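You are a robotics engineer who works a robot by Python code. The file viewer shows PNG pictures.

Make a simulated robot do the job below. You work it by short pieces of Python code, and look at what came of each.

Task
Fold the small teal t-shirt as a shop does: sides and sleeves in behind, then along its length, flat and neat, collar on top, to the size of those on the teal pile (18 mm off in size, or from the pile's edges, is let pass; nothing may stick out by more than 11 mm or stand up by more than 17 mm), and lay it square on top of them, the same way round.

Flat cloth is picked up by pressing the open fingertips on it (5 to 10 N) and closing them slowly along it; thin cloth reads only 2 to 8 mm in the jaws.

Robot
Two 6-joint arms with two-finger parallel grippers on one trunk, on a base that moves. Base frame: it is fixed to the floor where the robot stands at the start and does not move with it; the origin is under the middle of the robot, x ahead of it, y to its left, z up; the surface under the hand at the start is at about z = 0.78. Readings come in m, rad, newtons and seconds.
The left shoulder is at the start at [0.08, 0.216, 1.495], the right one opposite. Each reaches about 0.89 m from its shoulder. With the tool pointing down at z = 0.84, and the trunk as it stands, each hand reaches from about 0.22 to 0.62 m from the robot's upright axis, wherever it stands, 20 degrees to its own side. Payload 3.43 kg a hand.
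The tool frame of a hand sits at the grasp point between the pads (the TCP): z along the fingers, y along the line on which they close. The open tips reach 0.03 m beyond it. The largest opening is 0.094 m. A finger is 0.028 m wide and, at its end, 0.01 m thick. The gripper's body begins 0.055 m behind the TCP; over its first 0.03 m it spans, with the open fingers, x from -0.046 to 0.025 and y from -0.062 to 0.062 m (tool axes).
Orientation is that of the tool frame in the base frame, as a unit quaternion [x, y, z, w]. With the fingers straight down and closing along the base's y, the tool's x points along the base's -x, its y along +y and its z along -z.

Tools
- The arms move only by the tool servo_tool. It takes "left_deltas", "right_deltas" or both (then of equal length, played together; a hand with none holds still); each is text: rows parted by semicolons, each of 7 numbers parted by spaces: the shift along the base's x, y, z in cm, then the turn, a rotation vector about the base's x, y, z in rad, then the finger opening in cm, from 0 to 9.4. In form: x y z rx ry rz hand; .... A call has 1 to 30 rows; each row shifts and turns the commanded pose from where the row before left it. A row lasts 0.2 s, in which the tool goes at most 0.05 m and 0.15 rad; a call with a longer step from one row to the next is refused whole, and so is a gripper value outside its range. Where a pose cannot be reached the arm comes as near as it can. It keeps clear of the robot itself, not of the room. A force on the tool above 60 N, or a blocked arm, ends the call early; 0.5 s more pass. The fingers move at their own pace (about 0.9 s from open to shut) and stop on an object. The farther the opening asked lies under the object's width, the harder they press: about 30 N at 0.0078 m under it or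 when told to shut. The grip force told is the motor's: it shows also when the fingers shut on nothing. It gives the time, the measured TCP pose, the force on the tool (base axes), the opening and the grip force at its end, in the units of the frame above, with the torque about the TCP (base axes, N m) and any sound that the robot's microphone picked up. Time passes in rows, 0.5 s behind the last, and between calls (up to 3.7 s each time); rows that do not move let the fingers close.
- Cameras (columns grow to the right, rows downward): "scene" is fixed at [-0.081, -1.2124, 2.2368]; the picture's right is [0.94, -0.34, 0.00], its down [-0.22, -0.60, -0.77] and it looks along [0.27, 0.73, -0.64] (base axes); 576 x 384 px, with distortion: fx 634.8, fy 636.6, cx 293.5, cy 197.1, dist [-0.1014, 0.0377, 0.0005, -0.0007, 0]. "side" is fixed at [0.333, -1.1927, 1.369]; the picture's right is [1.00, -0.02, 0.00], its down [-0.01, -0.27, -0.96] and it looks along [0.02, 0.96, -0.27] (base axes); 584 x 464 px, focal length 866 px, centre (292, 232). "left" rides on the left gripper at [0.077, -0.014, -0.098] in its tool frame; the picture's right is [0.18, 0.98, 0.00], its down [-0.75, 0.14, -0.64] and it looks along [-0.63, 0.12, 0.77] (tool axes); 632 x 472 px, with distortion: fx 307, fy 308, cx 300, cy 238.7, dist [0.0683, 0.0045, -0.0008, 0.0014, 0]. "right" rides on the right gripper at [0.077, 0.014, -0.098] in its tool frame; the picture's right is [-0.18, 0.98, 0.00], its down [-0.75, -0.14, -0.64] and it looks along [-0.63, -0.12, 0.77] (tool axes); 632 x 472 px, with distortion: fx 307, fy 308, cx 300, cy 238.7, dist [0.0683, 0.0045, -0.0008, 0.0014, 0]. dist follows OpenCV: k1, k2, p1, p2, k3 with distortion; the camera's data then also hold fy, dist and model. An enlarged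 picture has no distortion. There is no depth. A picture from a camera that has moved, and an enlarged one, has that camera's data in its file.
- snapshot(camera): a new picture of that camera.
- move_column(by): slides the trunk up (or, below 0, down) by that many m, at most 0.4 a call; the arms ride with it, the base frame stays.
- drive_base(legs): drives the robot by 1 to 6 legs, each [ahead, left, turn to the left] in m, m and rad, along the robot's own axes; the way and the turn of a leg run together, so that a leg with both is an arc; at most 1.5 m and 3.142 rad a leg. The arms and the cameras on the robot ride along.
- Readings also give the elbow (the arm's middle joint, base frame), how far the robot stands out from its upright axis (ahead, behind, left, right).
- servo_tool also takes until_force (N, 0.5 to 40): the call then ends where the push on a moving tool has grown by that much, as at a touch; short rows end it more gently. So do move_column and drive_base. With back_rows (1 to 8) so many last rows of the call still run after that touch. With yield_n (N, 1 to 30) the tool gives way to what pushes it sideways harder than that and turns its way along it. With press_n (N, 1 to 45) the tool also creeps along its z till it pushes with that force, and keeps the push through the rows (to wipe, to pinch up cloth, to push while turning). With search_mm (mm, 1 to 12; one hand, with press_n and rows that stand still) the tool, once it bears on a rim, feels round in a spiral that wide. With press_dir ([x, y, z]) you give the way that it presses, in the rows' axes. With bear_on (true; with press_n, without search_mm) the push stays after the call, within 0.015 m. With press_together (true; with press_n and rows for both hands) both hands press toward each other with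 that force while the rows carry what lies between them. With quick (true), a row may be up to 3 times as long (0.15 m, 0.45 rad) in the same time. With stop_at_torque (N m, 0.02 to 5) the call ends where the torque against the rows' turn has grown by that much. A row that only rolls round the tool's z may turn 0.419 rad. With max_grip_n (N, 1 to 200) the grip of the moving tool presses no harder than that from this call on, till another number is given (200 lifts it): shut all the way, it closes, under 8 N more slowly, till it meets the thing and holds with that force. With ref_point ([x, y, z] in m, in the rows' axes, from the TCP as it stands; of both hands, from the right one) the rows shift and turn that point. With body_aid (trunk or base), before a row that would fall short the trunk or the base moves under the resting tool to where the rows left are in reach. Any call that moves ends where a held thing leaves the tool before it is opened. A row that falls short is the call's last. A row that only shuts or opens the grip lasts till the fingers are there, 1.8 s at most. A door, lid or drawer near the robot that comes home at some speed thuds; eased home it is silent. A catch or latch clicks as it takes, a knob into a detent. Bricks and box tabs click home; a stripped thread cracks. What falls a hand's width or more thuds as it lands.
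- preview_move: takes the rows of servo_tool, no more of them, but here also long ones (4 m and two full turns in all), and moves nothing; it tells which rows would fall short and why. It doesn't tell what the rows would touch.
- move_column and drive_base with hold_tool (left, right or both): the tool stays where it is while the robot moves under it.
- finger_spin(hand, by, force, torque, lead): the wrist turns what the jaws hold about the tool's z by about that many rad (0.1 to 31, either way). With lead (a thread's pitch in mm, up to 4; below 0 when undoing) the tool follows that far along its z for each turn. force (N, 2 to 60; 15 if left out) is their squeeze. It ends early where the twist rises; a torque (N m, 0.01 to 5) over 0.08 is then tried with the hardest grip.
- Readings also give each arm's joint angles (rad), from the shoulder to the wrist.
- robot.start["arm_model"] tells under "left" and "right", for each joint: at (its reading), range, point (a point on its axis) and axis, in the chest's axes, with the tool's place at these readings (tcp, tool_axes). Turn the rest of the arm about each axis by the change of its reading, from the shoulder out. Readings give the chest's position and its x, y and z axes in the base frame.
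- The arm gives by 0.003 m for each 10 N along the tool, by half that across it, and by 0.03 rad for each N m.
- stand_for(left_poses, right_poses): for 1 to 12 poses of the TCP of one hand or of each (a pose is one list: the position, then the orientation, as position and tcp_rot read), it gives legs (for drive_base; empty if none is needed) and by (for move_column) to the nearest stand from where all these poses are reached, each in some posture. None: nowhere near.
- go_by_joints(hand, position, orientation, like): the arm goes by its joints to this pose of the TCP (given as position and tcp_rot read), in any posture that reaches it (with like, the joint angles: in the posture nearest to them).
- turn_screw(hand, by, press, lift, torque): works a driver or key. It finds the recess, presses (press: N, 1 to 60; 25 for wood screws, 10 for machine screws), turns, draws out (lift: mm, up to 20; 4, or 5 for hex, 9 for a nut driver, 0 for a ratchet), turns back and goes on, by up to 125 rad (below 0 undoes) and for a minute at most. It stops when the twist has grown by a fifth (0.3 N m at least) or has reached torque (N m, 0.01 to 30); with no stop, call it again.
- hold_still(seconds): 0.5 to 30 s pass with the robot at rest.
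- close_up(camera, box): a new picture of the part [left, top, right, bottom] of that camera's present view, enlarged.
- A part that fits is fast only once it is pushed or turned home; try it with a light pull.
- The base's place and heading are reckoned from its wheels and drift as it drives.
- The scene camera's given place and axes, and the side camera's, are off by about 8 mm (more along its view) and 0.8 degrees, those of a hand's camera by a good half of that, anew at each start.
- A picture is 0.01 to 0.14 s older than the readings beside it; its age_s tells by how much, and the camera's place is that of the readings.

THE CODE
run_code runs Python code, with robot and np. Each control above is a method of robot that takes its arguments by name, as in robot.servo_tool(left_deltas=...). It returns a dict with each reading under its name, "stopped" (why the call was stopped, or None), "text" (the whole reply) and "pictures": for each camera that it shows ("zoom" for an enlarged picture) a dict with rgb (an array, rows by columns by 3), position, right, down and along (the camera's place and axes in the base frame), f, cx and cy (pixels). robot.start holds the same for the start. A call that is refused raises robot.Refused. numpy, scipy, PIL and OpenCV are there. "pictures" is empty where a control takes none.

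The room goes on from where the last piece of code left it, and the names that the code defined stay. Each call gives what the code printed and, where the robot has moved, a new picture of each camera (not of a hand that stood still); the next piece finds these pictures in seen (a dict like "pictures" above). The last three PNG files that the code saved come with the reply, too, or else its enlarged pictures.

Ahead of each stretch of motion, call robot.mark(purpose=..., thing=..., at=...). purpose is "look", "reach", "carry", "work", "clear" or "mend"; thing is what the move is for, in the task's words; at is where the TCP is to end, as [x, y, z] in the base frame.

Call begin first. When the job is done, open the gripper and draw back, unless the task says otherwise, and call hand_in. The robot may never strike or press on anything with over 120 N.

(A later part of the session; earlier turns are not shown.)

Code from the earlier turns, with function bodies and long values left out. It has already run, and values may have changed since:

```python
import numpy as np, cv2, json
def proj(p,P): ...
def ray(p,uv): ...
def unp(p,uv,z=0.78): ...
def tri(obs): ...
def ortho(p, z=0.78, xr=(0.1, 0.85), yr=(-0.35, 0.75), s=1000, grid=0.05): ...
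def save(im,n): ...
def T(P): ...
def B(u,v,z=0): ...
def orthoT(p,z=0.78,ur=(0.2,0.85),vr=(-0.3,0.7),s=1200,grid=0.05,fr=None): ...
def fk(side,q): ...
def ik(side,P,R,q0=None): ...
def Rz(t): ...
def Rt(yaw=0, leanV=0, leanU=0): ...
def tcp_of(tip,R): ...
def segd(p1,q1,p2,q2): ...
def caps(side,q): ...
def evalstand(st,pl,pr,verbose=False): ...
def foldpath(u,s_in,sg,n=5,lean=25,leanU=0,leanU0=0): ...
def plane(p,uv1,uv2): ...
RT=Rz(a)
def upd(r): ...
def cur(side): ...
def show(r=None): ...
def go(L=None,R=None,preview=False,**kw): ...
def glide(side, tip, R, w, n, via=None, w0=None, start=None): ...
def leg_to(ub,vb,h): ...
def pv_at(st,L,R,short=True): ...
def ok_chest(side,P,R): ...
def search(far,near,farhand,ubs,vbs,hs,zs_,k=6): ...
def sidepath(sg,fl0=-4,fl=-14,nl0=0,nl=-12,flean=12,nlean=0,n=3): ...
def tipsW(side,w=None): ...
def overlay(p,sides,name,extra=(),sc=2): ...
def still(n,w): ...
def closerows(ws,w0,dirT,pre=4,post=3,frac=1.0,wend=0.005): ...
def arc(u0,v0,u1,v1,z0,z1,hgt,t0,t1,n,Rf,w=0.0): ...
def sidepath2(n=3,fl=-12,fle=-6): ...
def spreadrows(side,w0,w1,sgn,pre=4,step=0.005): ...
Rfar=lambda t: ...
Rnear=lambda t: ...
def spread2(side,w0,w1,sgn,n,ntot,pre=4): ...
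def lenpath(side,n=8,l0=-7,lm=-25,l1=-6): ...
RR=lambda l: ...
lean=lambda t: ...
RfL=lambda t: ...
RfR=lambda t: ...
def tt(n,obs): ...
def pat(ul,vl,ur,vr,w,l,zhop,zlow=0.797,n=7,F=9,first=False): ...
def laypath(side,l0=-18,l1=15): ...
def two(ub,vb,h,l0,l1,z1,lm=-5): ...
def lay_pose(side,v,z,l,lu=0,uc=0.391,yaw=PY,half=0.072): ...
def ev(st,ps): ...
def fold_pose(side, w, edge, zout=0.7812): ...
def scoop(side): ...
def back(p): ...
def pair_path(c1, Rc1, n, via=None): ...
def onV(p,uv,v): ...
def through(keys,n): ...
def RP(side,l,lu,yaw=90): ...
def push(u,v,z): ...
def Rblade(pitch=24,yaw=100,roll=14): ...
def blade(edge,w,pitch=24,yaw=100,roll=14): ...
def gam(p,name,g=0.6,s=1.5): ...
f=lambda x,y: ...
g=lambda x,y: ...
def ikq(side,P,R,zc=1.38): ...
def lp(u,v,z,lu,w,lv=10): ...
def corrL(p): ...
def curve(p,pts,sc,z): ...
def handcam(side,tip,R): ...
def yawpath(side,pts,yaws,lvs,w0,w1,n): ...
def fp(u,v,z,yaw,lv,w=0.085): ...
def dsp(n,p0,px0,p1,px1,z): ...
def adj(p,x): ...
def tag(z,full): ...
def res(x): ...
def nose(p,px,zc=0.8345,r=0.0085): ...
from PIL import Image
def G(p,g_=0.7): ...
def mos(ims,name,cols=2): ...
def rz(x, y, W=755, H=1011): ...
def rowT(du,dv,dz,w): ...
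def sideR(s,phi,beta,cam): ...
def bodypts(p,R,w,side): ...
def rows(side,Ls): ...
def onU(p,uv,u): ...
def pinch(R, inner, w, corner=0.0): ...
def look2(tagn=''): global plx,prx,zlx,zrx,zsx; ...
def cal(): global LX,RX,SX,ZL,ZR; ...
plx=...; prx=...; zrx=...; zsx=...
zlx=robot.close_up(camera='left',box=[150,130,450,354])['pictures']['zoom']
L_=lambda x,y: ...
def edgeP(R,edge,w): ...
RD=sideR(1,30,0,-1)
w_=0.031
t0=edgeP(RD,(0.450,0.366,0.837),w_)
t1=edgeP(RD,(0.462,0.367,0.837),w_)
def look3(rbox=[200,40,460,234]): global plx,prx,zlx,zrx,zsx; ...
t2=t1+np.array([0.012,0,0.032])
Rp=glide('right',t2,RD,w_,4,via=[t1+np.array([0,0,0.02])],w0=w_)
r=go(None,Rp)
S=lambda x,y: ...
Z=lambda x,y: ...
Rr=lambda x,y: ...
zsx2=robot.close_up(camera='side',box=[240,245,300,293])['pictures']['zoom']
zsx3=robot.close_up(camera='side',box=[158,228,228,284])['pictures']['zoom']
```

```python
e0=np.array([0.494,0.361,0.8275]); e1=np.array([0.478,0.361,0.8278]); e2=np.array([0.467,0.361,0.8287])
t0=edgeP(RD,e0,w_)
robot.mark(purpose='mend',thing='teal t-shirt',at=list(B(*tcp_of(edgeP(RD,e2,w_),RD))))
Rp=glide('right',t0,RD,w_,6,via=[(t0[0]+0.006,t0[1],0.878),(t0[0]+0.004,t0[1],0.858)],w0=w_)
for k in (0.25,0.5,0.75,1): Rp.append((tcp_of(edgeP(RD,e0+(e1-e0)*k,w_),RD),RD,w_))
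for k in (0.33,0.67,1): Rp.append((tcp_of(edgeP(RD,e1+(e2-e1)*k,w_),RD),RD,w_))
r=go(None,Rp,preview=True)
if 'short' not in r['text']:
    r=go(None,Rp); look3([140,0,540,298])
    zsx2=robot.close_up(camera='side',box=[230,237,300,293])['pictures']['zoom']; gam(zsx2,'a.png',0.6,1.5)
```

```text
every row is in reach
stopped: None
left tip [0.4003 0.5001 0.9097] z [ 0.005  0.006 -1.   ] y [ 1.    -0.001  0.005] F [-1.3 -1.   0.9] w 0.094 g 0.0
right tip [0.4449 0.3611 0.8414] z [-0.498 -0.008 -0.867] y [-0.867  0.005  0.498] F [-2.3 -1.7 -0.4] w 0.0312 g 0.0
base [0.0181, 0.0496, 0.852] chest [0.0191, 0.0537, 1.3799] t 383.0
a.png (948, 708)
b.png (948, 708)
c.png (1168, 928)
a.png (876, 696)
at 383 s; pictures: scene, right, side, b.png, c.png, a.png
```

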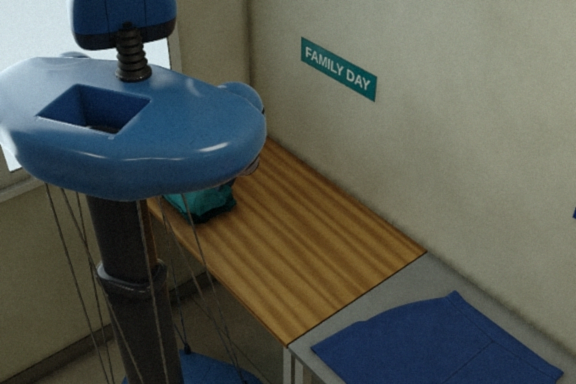

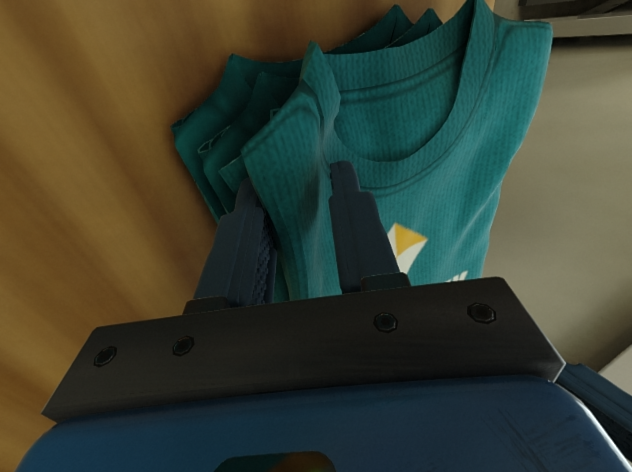

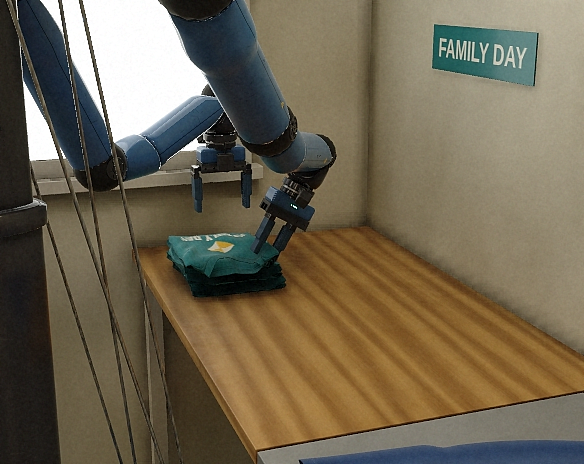

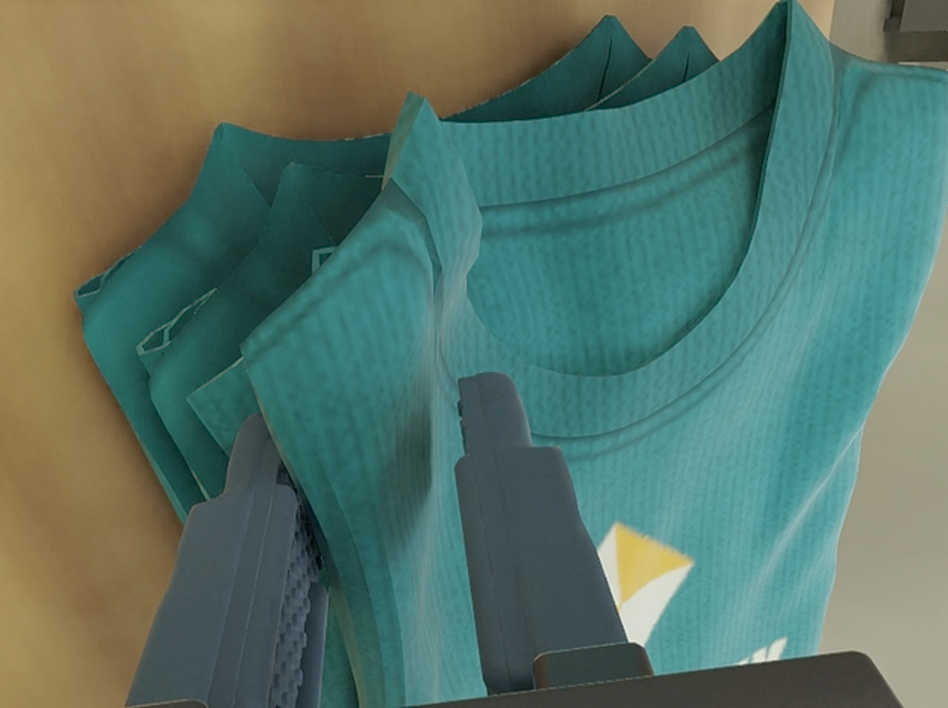

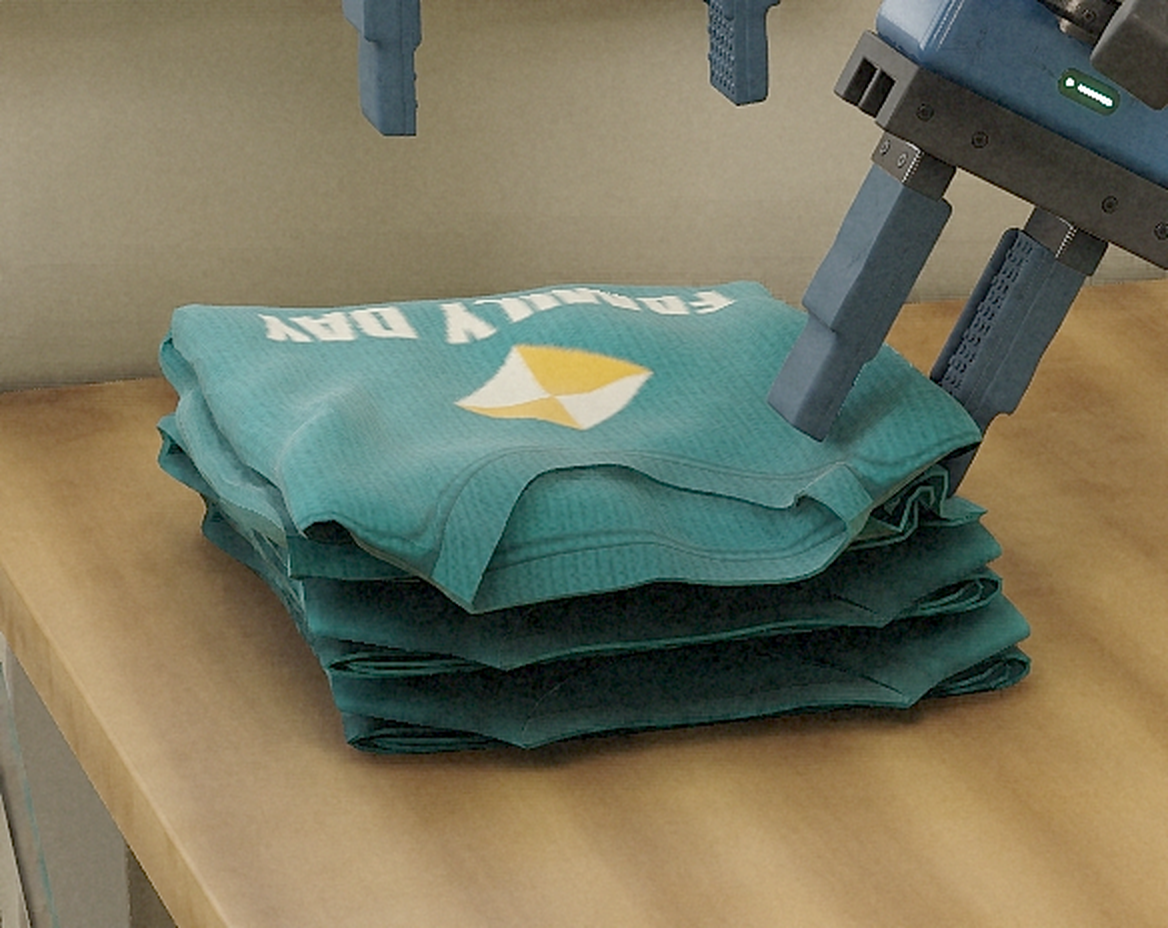

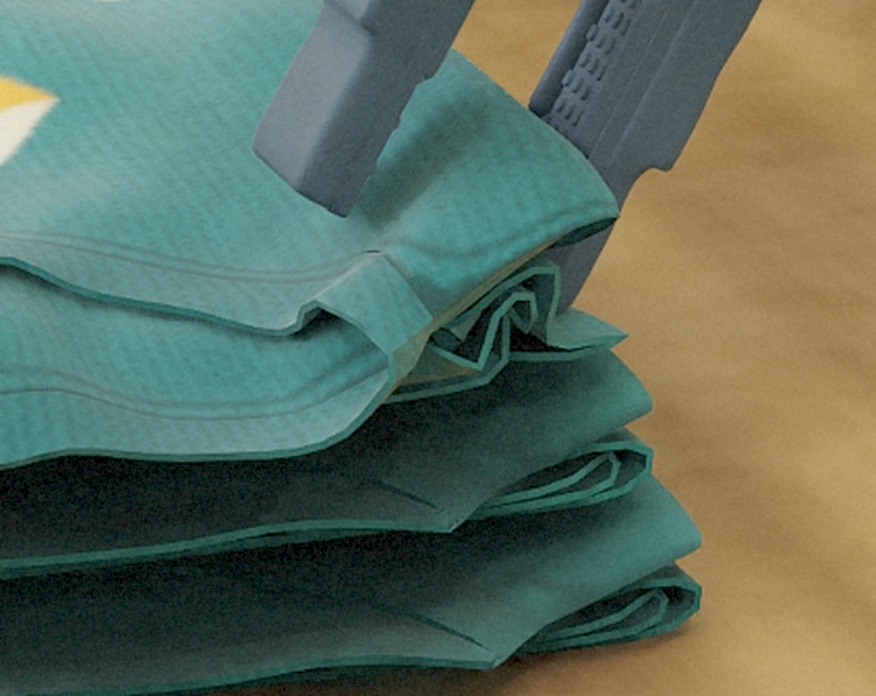

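```python
names=[k for k,v in globals().items() if isinstance(v,dict) and 'rgb' in v]
print([(k,globals()[k]['rgb'].shape[:2]) for k in names])
th=[]
for k in names:
    im=Image.fromarray((255*(globals()[k]['rgb']/255.)**0.65).astype(np.uint8)).resize((200,150))
    from PIL import ImageDraw
    ImageDraw.Draw(im).text((3,3),k,fill=(255,0,0)); th.append(im)
n=len(th); cols=8; per=56
for j in range(0,n,per):
    sub=th[j:j+per]; M=Image.new('RGB',(cols*200,((len(sub)+cols-1)//cols)*150))
    for i,im in enumerate(sub): M.paste(im,((i%cols)*200,(i//cols)*150))
    M.save('m%d.png'%(j//per))
```

```text
[('zs_pile', (464, 584)), ('zs', (384, 576)), ('zsc', (384, 576)), ('zb', (472, 632)), ('zc', (384, 576)), ('z2', (472, 632)), ('z3', (384, 576)), ('z4', (464, 584)), ('zl', (472, 632)), ('zr', (472, 632)), ('zs2', (464, 584)), ('zs3', (464, 584)), ('zq', (464, 584)), ('zp', (472, 632)), ('zc5', (384, 576)), ('zs4', (464, 584)), ('zp2', (472, 632)), ('zq2', (464, 584)), ('pl', (472, 632)), ('pr', (472, 632)), ('ps', (464, 584)), ('v', (472, 632)), ('zq3', (464, 584)), ('zA', (464, 584)), ('zB', (464, 584)), ('zr2', (472, 632)), ('zr3', (472, 632)), ('zl3', (472, 632)), ('zr4', (472, 632)), ('zl4', (472, 632)), ('zr5', (472, 632)), ('zl5', (472, 632)), ('zr6', (472, 632)), ('zl6', (472, 632)), ('zr7', (472, 632)), ('zr8', (472, 632)), ('zr9', (472, 632)), ('zl9', (472, 632)), ('zr10', (472, 632)), ('zl10', (472, 632)), ('zr11', (472, 632)), ('zl11', (472, 632)), ('zr12', (472, 632)), ('zl12', (472, 632)), ('zc2', (384, 576)), ('zr13', (472, 632)), ('zr14', (472, 632)), ('zr15', (472, 632)), ('zC', (464, 584)), ('zr16', (472, 632)), ('zD', (464, 584)), ('zr17', (472, 632)), ('pl1', (472, 632)), ('pl2', (472, 632)), ('zr18', (472, 632)), ('zc3', (384, 576)), ('zl19', (472, 632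)), ('zc4', (384, 576)), ('zr20', (472, 632)), ('zl20', (472, 632)), ('zr21', (472, 632)), ('zl21', (472, 632)), ('zr22', (472, 632)), ('zl22', (472, 632)), ('zr23', (472, 632)), ('zl23', (472, 632)), ('zr24', (472, 632)), ('zl24', (472, 632)), ('zr25', (472, 632)), ('zl25', (472, 632)), ('zs5', (464, 584)), ('zr26', (472, 632)), ('zl26', (472, 632)), ('zr27', (472, 632)), ('zl27', (472, 632)), ('zr28', (472, 632)), ('zl28', (472, 632)), ('zc6', (384, 576)), ('zr29', (472, 632)), ('zl29', (472, 632)), ('zc7', (384, 576)), ('zr30', (472, 632)), ('zl30', (472, 632)), ('zc8', (384, 576)), ('zs8', (464, 584)), ('zr31', (472, 632)), ('zl31', (472, 632)), ('zs9', (464, 584)), ('pl3', (472, 632)), ('zr32', (472, 632)), ('zl33', (472, 632)), ('zs10', (464, 584)), ('zr33', (472, 632)), ('zc9', (384, 576)), ('pl4', (472, 632)), ('zc10', (384, 576)), ('zs11', (464, 584)), ('prn', (472, 632)), ('S3', (464, 584)), ('S10', (464, 584)), ('R33', (472, 632)), ('R32', (472, 632)), ('zr40', (472, 632)), ('zr41', (472, 632)), ('zr42', (472, 632)), ('zr43', (472, 632)), ('zr44', (472, 632)), ('pl5', (472, 632)), ('prA', (472, 632)), ('zr45', (472, 632)), ('pl6', (472, 632)), ('zs12', (464, 584)), ('prB', (472, 632)), ('zr46', (472, 632)), ('zc11', (384, 576)), ('A45', (472, 632)), ('S12', (464, 584)), ('L6', (472, 632)), ('L5', (472, 632)), ('zr47', (472, 632)), ('psc', (384, 576)), ('psd', (464, 584)), ('pl7', (472, 632)), ('pr7', (472, 632)), ('zr50', (472, 632)), ('zc12', (384, 576)), ('L7', (472, 632)), ('R50', (472, 632)), ('zr51', (472, 632)), ('L3', (472, 632)), ('L4', (472, 632)), ('R51', (472, 632)), ('pl8', (472, 632)), ('pr8', (472, 632)), ('zr52', (472, 632)), ('pr9', (472, 632)), ('zr53', (472, 632)), ('pl9', (472, 632)), ('L9', (472, 632)), ('R53', (472, 632)), ('pr10', (472, 632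)), ('zr54', (472, 632)), ('pl10', (472, 632)), ('zs13', (464, 584)), ('L10', (472, 632)), ('pl11', (472, 632)), ('pl12', (472, 632)), ('zr55', (472, 632)), ('pr12', (472, 632)), ('zs14', (464, 584)), ('L12', (472, 632)), ('R55', (472, 632)), ('S14', (464, 584)), ('pl13', (472, 632)), ('pr13', (472, 632)), ('zr56', (472, 632)), ('zc13', (384, 576)), ('zr57', (472, 632)), ('pr14', (472, 632)), ('pl14', (472, 632)), ('R56', (472, 632)), ('R57', (472, 632)), ('pl15', (472, 632)), ('zr58', (472, 632)), ('pr15', (472, 632)), ('pl16', (472, 632)), ('pr16', (472, 632)), ('zr59', (472, 632)), ('zc14', (384, 576)), ('L16', (472, 632)), ('R59', (472, 632)), ('L15', (472, 632)), ('pl17', (472, 632)), ('pr17', (472, 632)), ('zr60', (472, 632)), ('pl18', (472, 632)), ('pr18', (472, 632)), ('zr61', (472, 632)), ('zc15', (384, 576)), ('R60', (472, 632)), ('R61', (472, 632)), ('L17', (472, 632)), ('L18', (472, 632)), ('P_', (472, 632)), ('scf', (384, 576)), ('pl19', (472, 632)), ('pr19', (472, 632)), ('zr62', (472, 632)), ('zc16', (384, 576)), ('pl20', (472, 632)), ('pr20', (472, 632)), ('zr63', (472, 632)), ('zs15', (464, 584)), ('L20', (472, 632)), ('R63', (472, 632)), ('pl21', (472, 632)), ('pr21', (472, 632)), ('zs16', (464, 584)), ('zl34', (472, 632)), ('zr64', (472, 632)), ('zs17', (464, 584)), ('L34', (472, 632)), ('R64', (472, 632)), ('S16', (464, 584)), ('S17', (464, 584)), ('L21', (472, 632)), ('R21', (472, 632)), ('pl22', (472, 632)), ('pr22', (472, 632)), ('zl35', (472, 632)), ('zr65', (472, 632)), ('zs18', (464, 584)), ('plx', (472, 632)), ('prx', (472, 632)), ('zlx', (472, 632)), ('zrx', (472, 632)), ('zsx', (464, 584)), ('LX', (472, 632)), ('RX', (472, 632)), ('SX', (464, 584)), ('ZL', (472, 632)), ('ZR', (472, 632)), ('zs19', (464, 584)), ('zc17', (384, 576)), ('S19', (464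, 584)), ('zs20', (464, 584)), ('zs21', (464, 584)), ('zc18', (384, 576)), ('zsx2', (464, 584)), ('zsx3', (464, 584))]
at 383 s; pictures: m2.png, m3.png, m4.png
```

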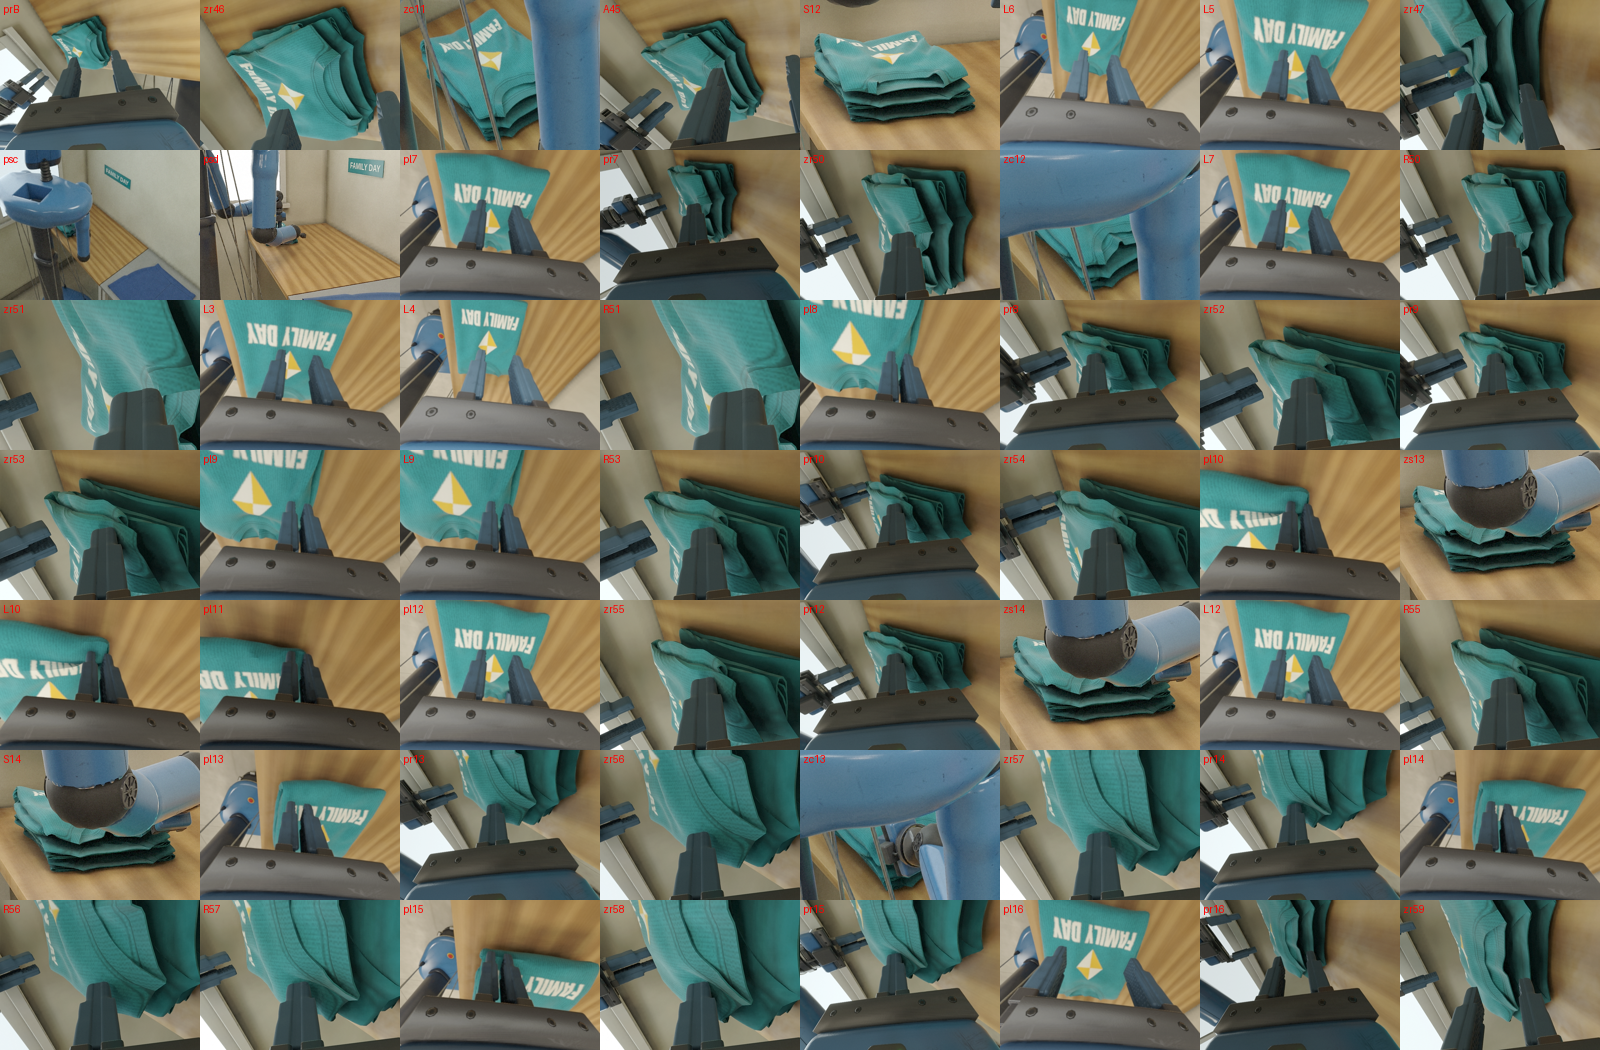

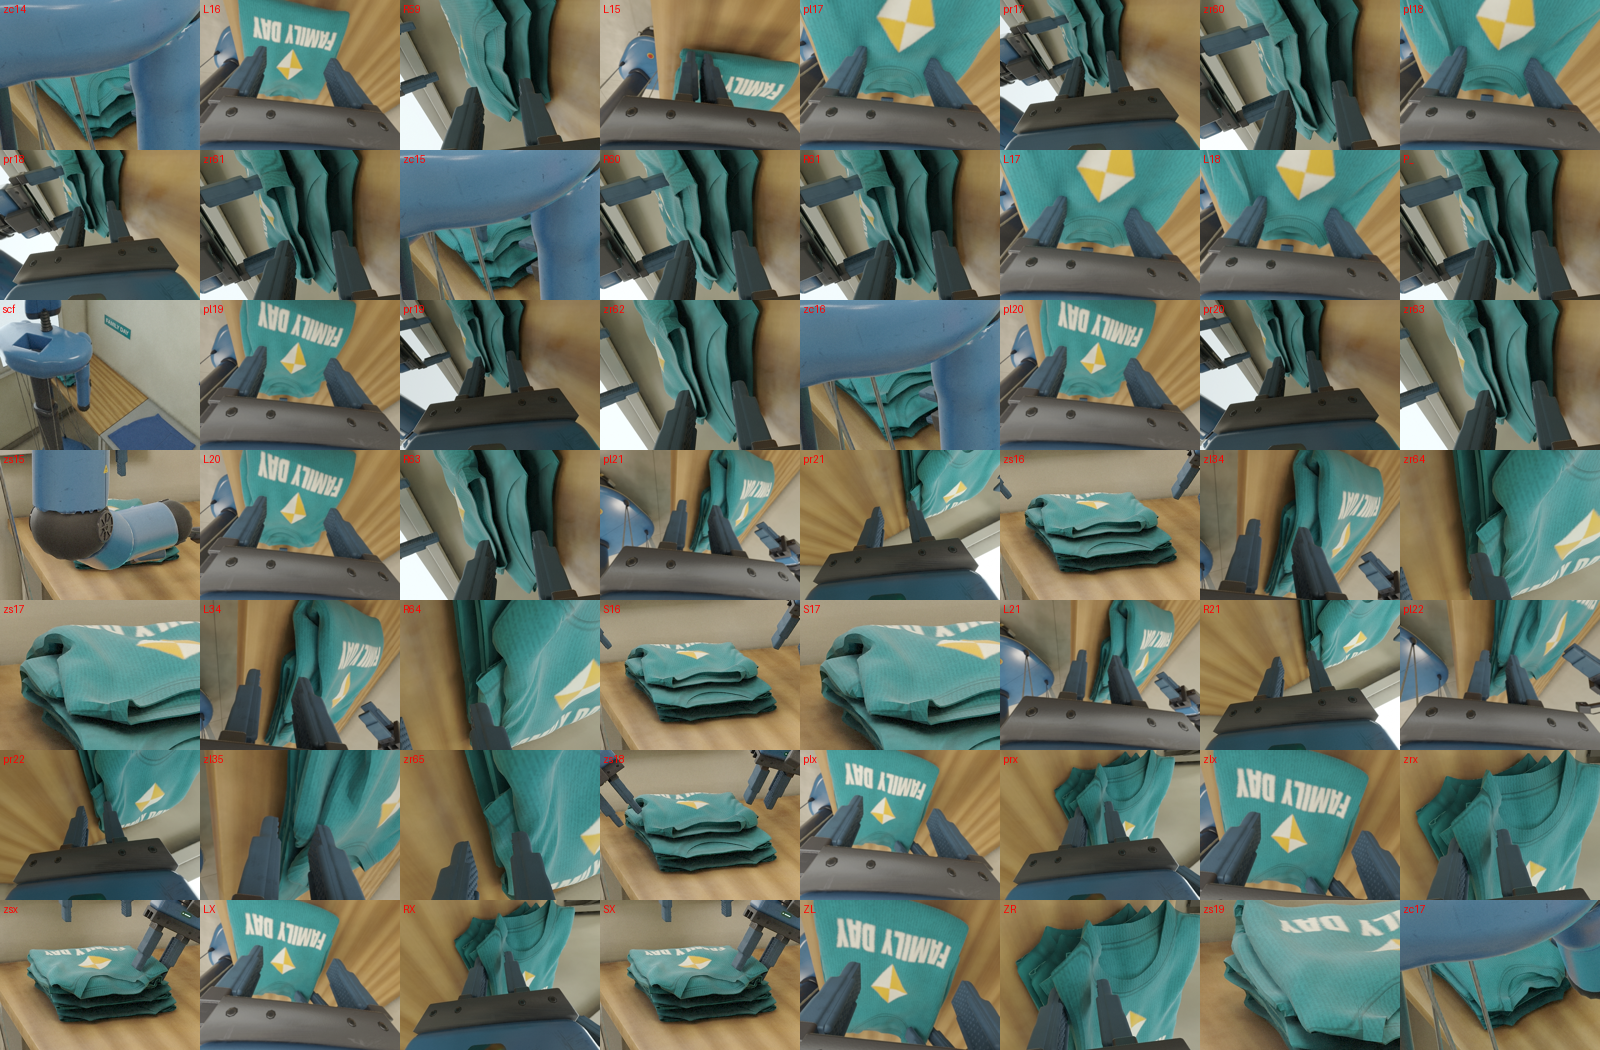

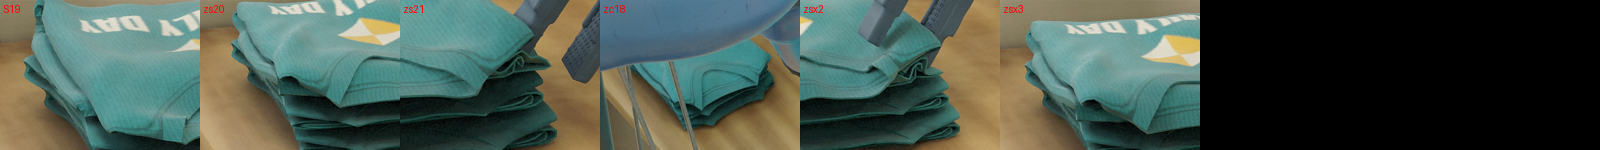

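```python
Image.open('m0.png').save('a.png'); Image.open('m1.png').save('b.png')
```

```text
at 383 s; pictures: a.png, b.png
```

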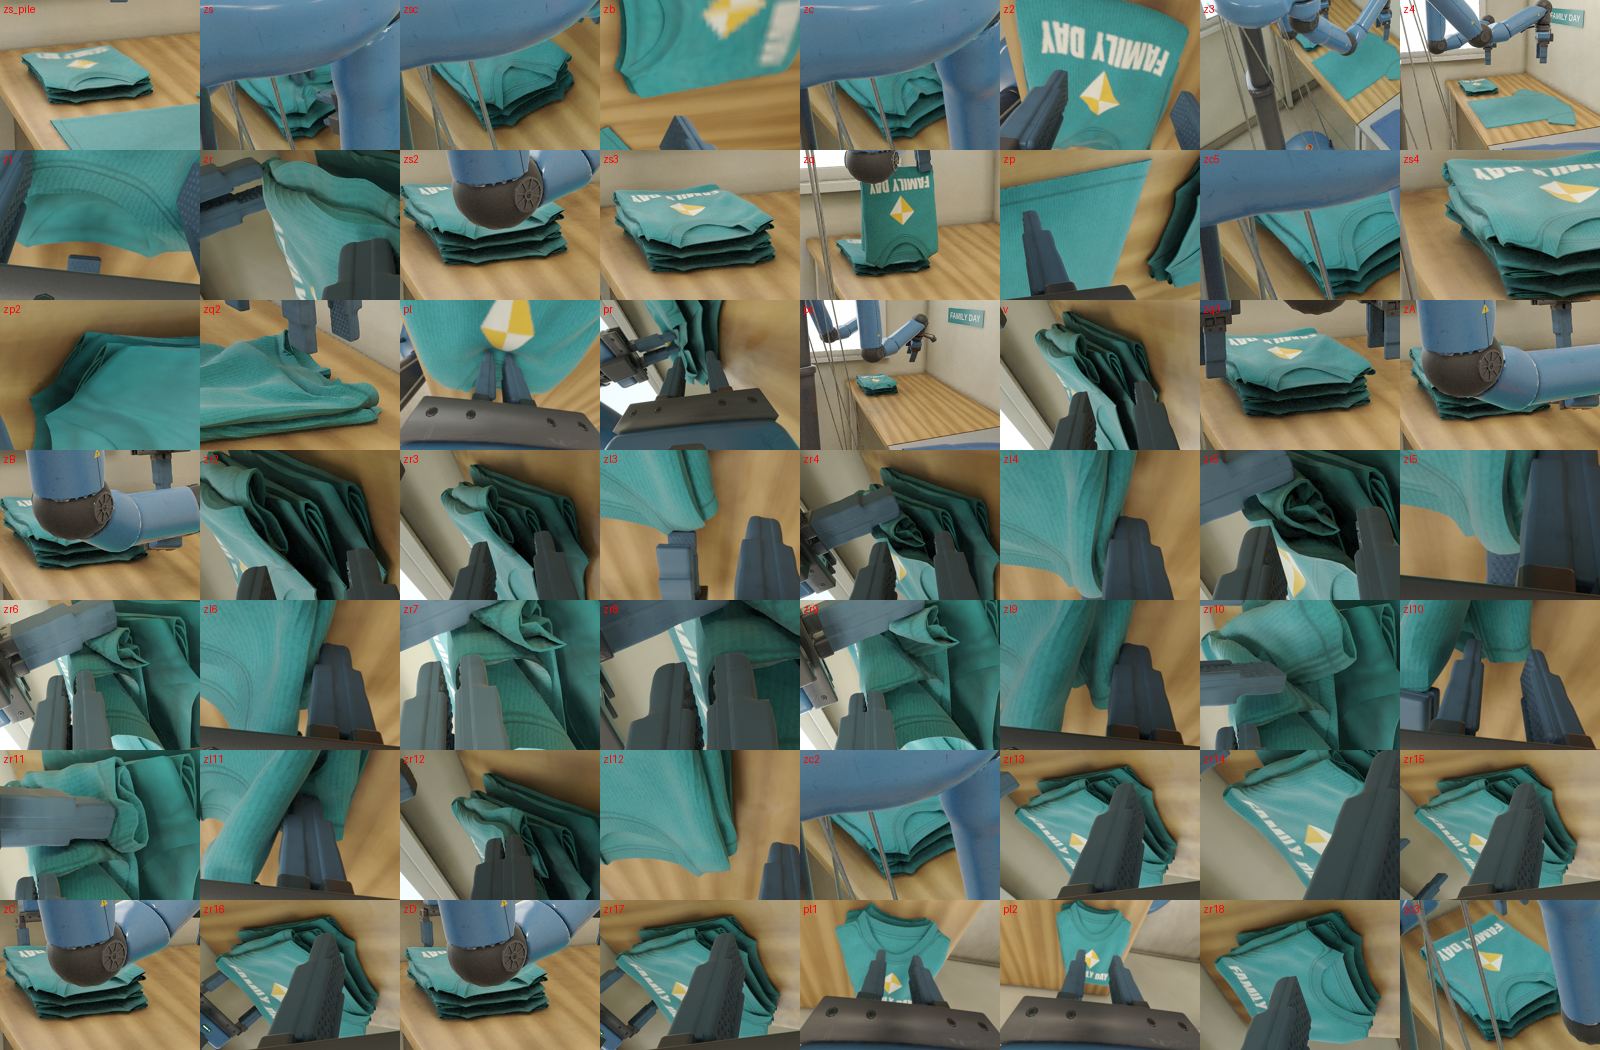

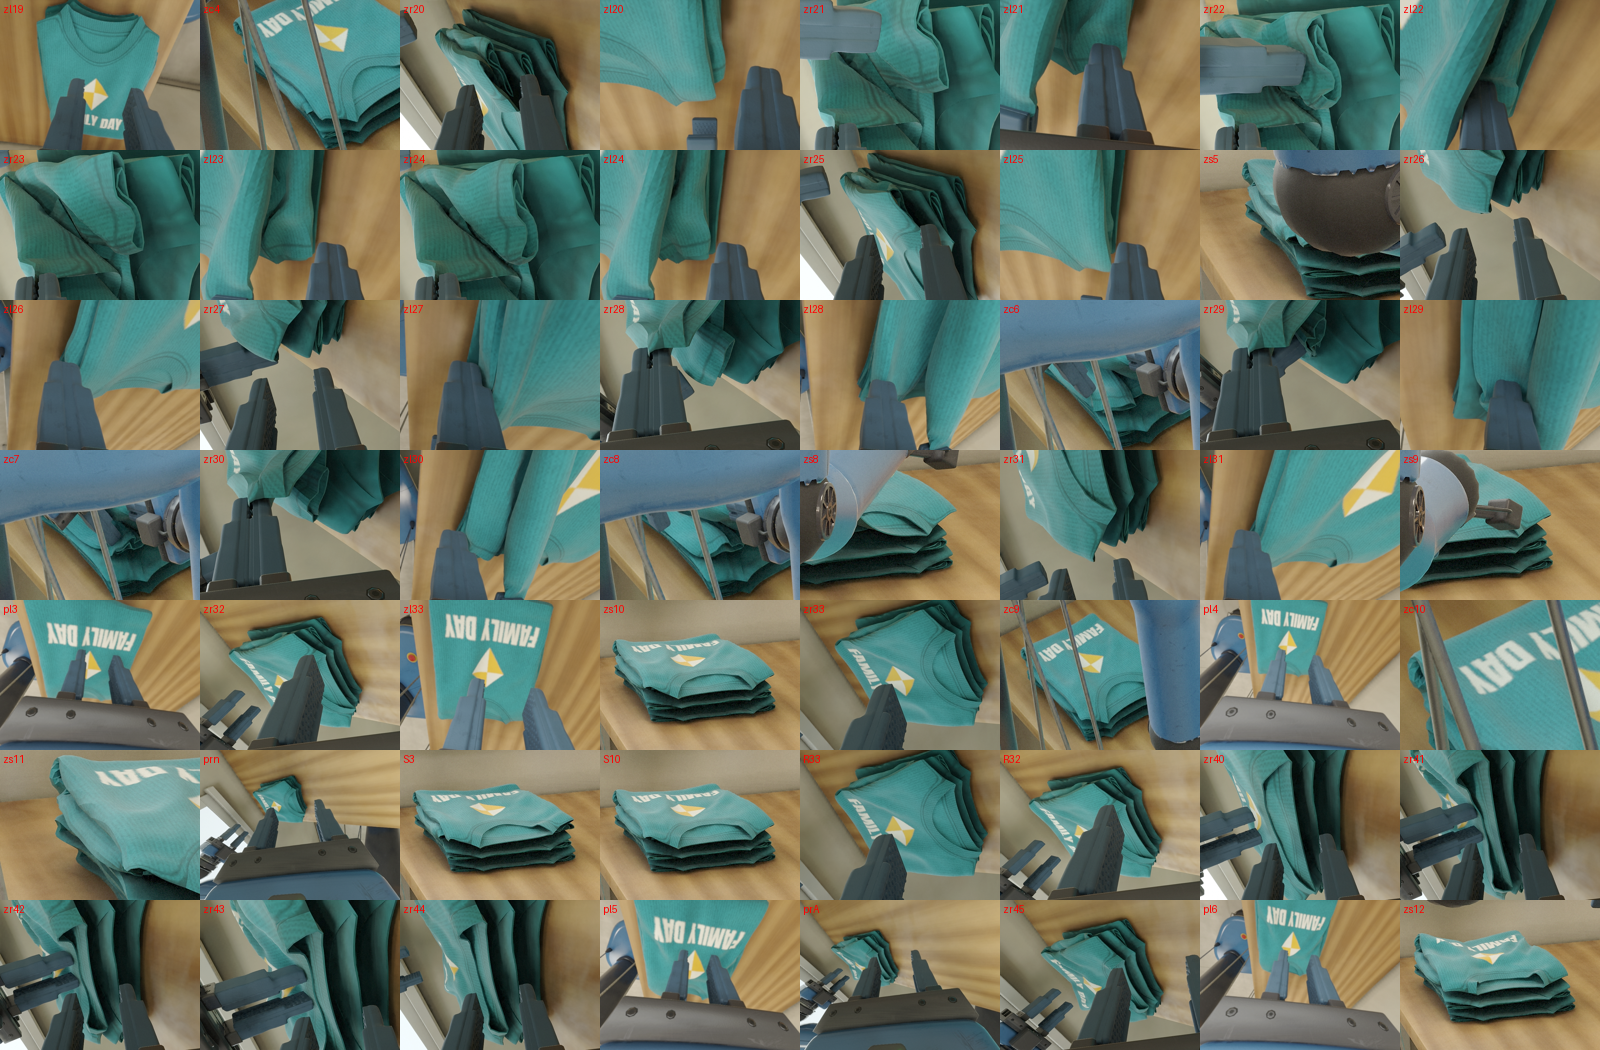

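```python
def sheet(ns,name,W=632,H=472,cols=2):
    M=Image.new('RGB',(cols*W,((len(ns)+cols-1)//cols)*H))
    for i,k in enumerate(ns):
        im=Image.fromarray((255*(globals()[k]['rgb']/255.)**0.62).astype(np.uint8)).resize((W,H)); ImageDraw.Draw(im).text((3,3),k,fill=(255,0,0)); M.paste(im,((i%cols)*W,(i//cols)*H))
    M.save(name)
sheet(['zr20','zl20','zr21','zl21','zr22','zl22'],'a.png')
sheet(['zr23','zl23','zr24','zl24','zr25','zl25'],'b.png')
sheet(['zr7','zr9','zr10','zl10','zr11','zl11'],'c.png')
def toolpose(p,side):
    s=1 if side=='left' else -1
    Mc=np.array([[0.18*s,0.98,0],[-0.75,0.14*s,-0.64],[-0.63,0.12*s,0.77]]).T
    M=np.array([p['right'],p['down'],p['along']]).T
    R=M@np.linalg.inv(Mc); P=np.array(p['position'])-R@np.array([0.077,-0.014*s,-0.098])
    R=RT.T@R; P=RT.T@P
    return (P+0.03*R[:,2]).round(3),R[:,2].round(2),R[:,1].round(2)
for k in ['zr20','zr21','zr22','zr23','zr24','zr25','zl20','zl21','zl22','zl23','zl24']:
    p=globals()[k]; print(k,T(p['position']).round(3),(RT.T@np.array(p['along'])).round(2),round(p['f']))
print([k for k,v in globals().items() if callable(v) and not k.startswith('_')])
```

```text
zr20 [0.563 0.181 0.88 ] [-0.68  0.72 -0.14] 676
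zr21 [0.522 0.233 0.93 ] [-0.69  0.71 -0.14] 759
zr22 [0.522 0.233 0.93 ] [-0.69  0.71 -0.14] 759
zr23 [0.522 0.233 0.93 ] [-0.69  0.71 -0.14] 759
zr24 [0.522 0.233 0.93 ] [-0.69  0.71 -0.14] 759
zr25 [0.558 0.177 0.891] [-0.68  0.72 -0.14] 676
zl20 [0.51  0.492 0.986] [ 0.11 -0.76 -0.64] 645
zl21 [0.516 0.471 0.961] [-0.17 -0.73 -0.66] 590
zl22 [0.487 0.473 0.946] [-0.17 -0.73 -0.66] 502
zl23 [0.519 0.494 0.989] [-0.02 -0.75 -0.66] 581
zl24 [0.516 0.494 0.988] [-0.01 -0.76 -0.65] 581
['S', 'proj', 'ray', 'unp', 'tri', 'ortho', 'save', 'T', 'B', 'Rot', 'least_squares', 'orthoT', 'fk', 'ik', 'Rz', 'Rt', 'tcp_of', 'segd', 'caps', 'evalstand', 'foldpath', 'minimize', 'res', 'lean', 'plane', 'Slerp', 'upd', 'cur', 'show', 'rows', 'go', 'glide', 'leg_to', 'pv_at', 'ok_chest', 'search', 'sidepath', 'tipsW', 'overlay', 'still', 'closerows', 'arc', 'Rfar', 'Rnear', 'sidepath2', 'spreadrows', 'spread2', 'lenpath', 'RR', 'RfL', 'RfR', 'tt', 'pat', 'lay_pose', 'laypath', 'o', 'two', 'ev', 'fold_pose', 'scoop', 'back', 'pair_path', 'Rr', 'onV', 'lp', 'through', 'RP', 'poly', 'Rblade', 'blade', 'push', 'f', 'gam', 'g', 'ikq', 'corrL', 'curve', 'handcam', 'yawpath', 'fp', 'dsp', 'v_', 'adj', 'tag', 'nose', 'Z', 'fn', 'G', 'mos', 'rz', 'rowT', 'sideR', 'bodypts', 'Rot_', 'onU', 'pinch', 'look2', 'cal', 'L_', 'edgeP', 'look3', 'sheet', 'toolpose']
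at 383 s; pictures: a.png, b.png, c.png
```

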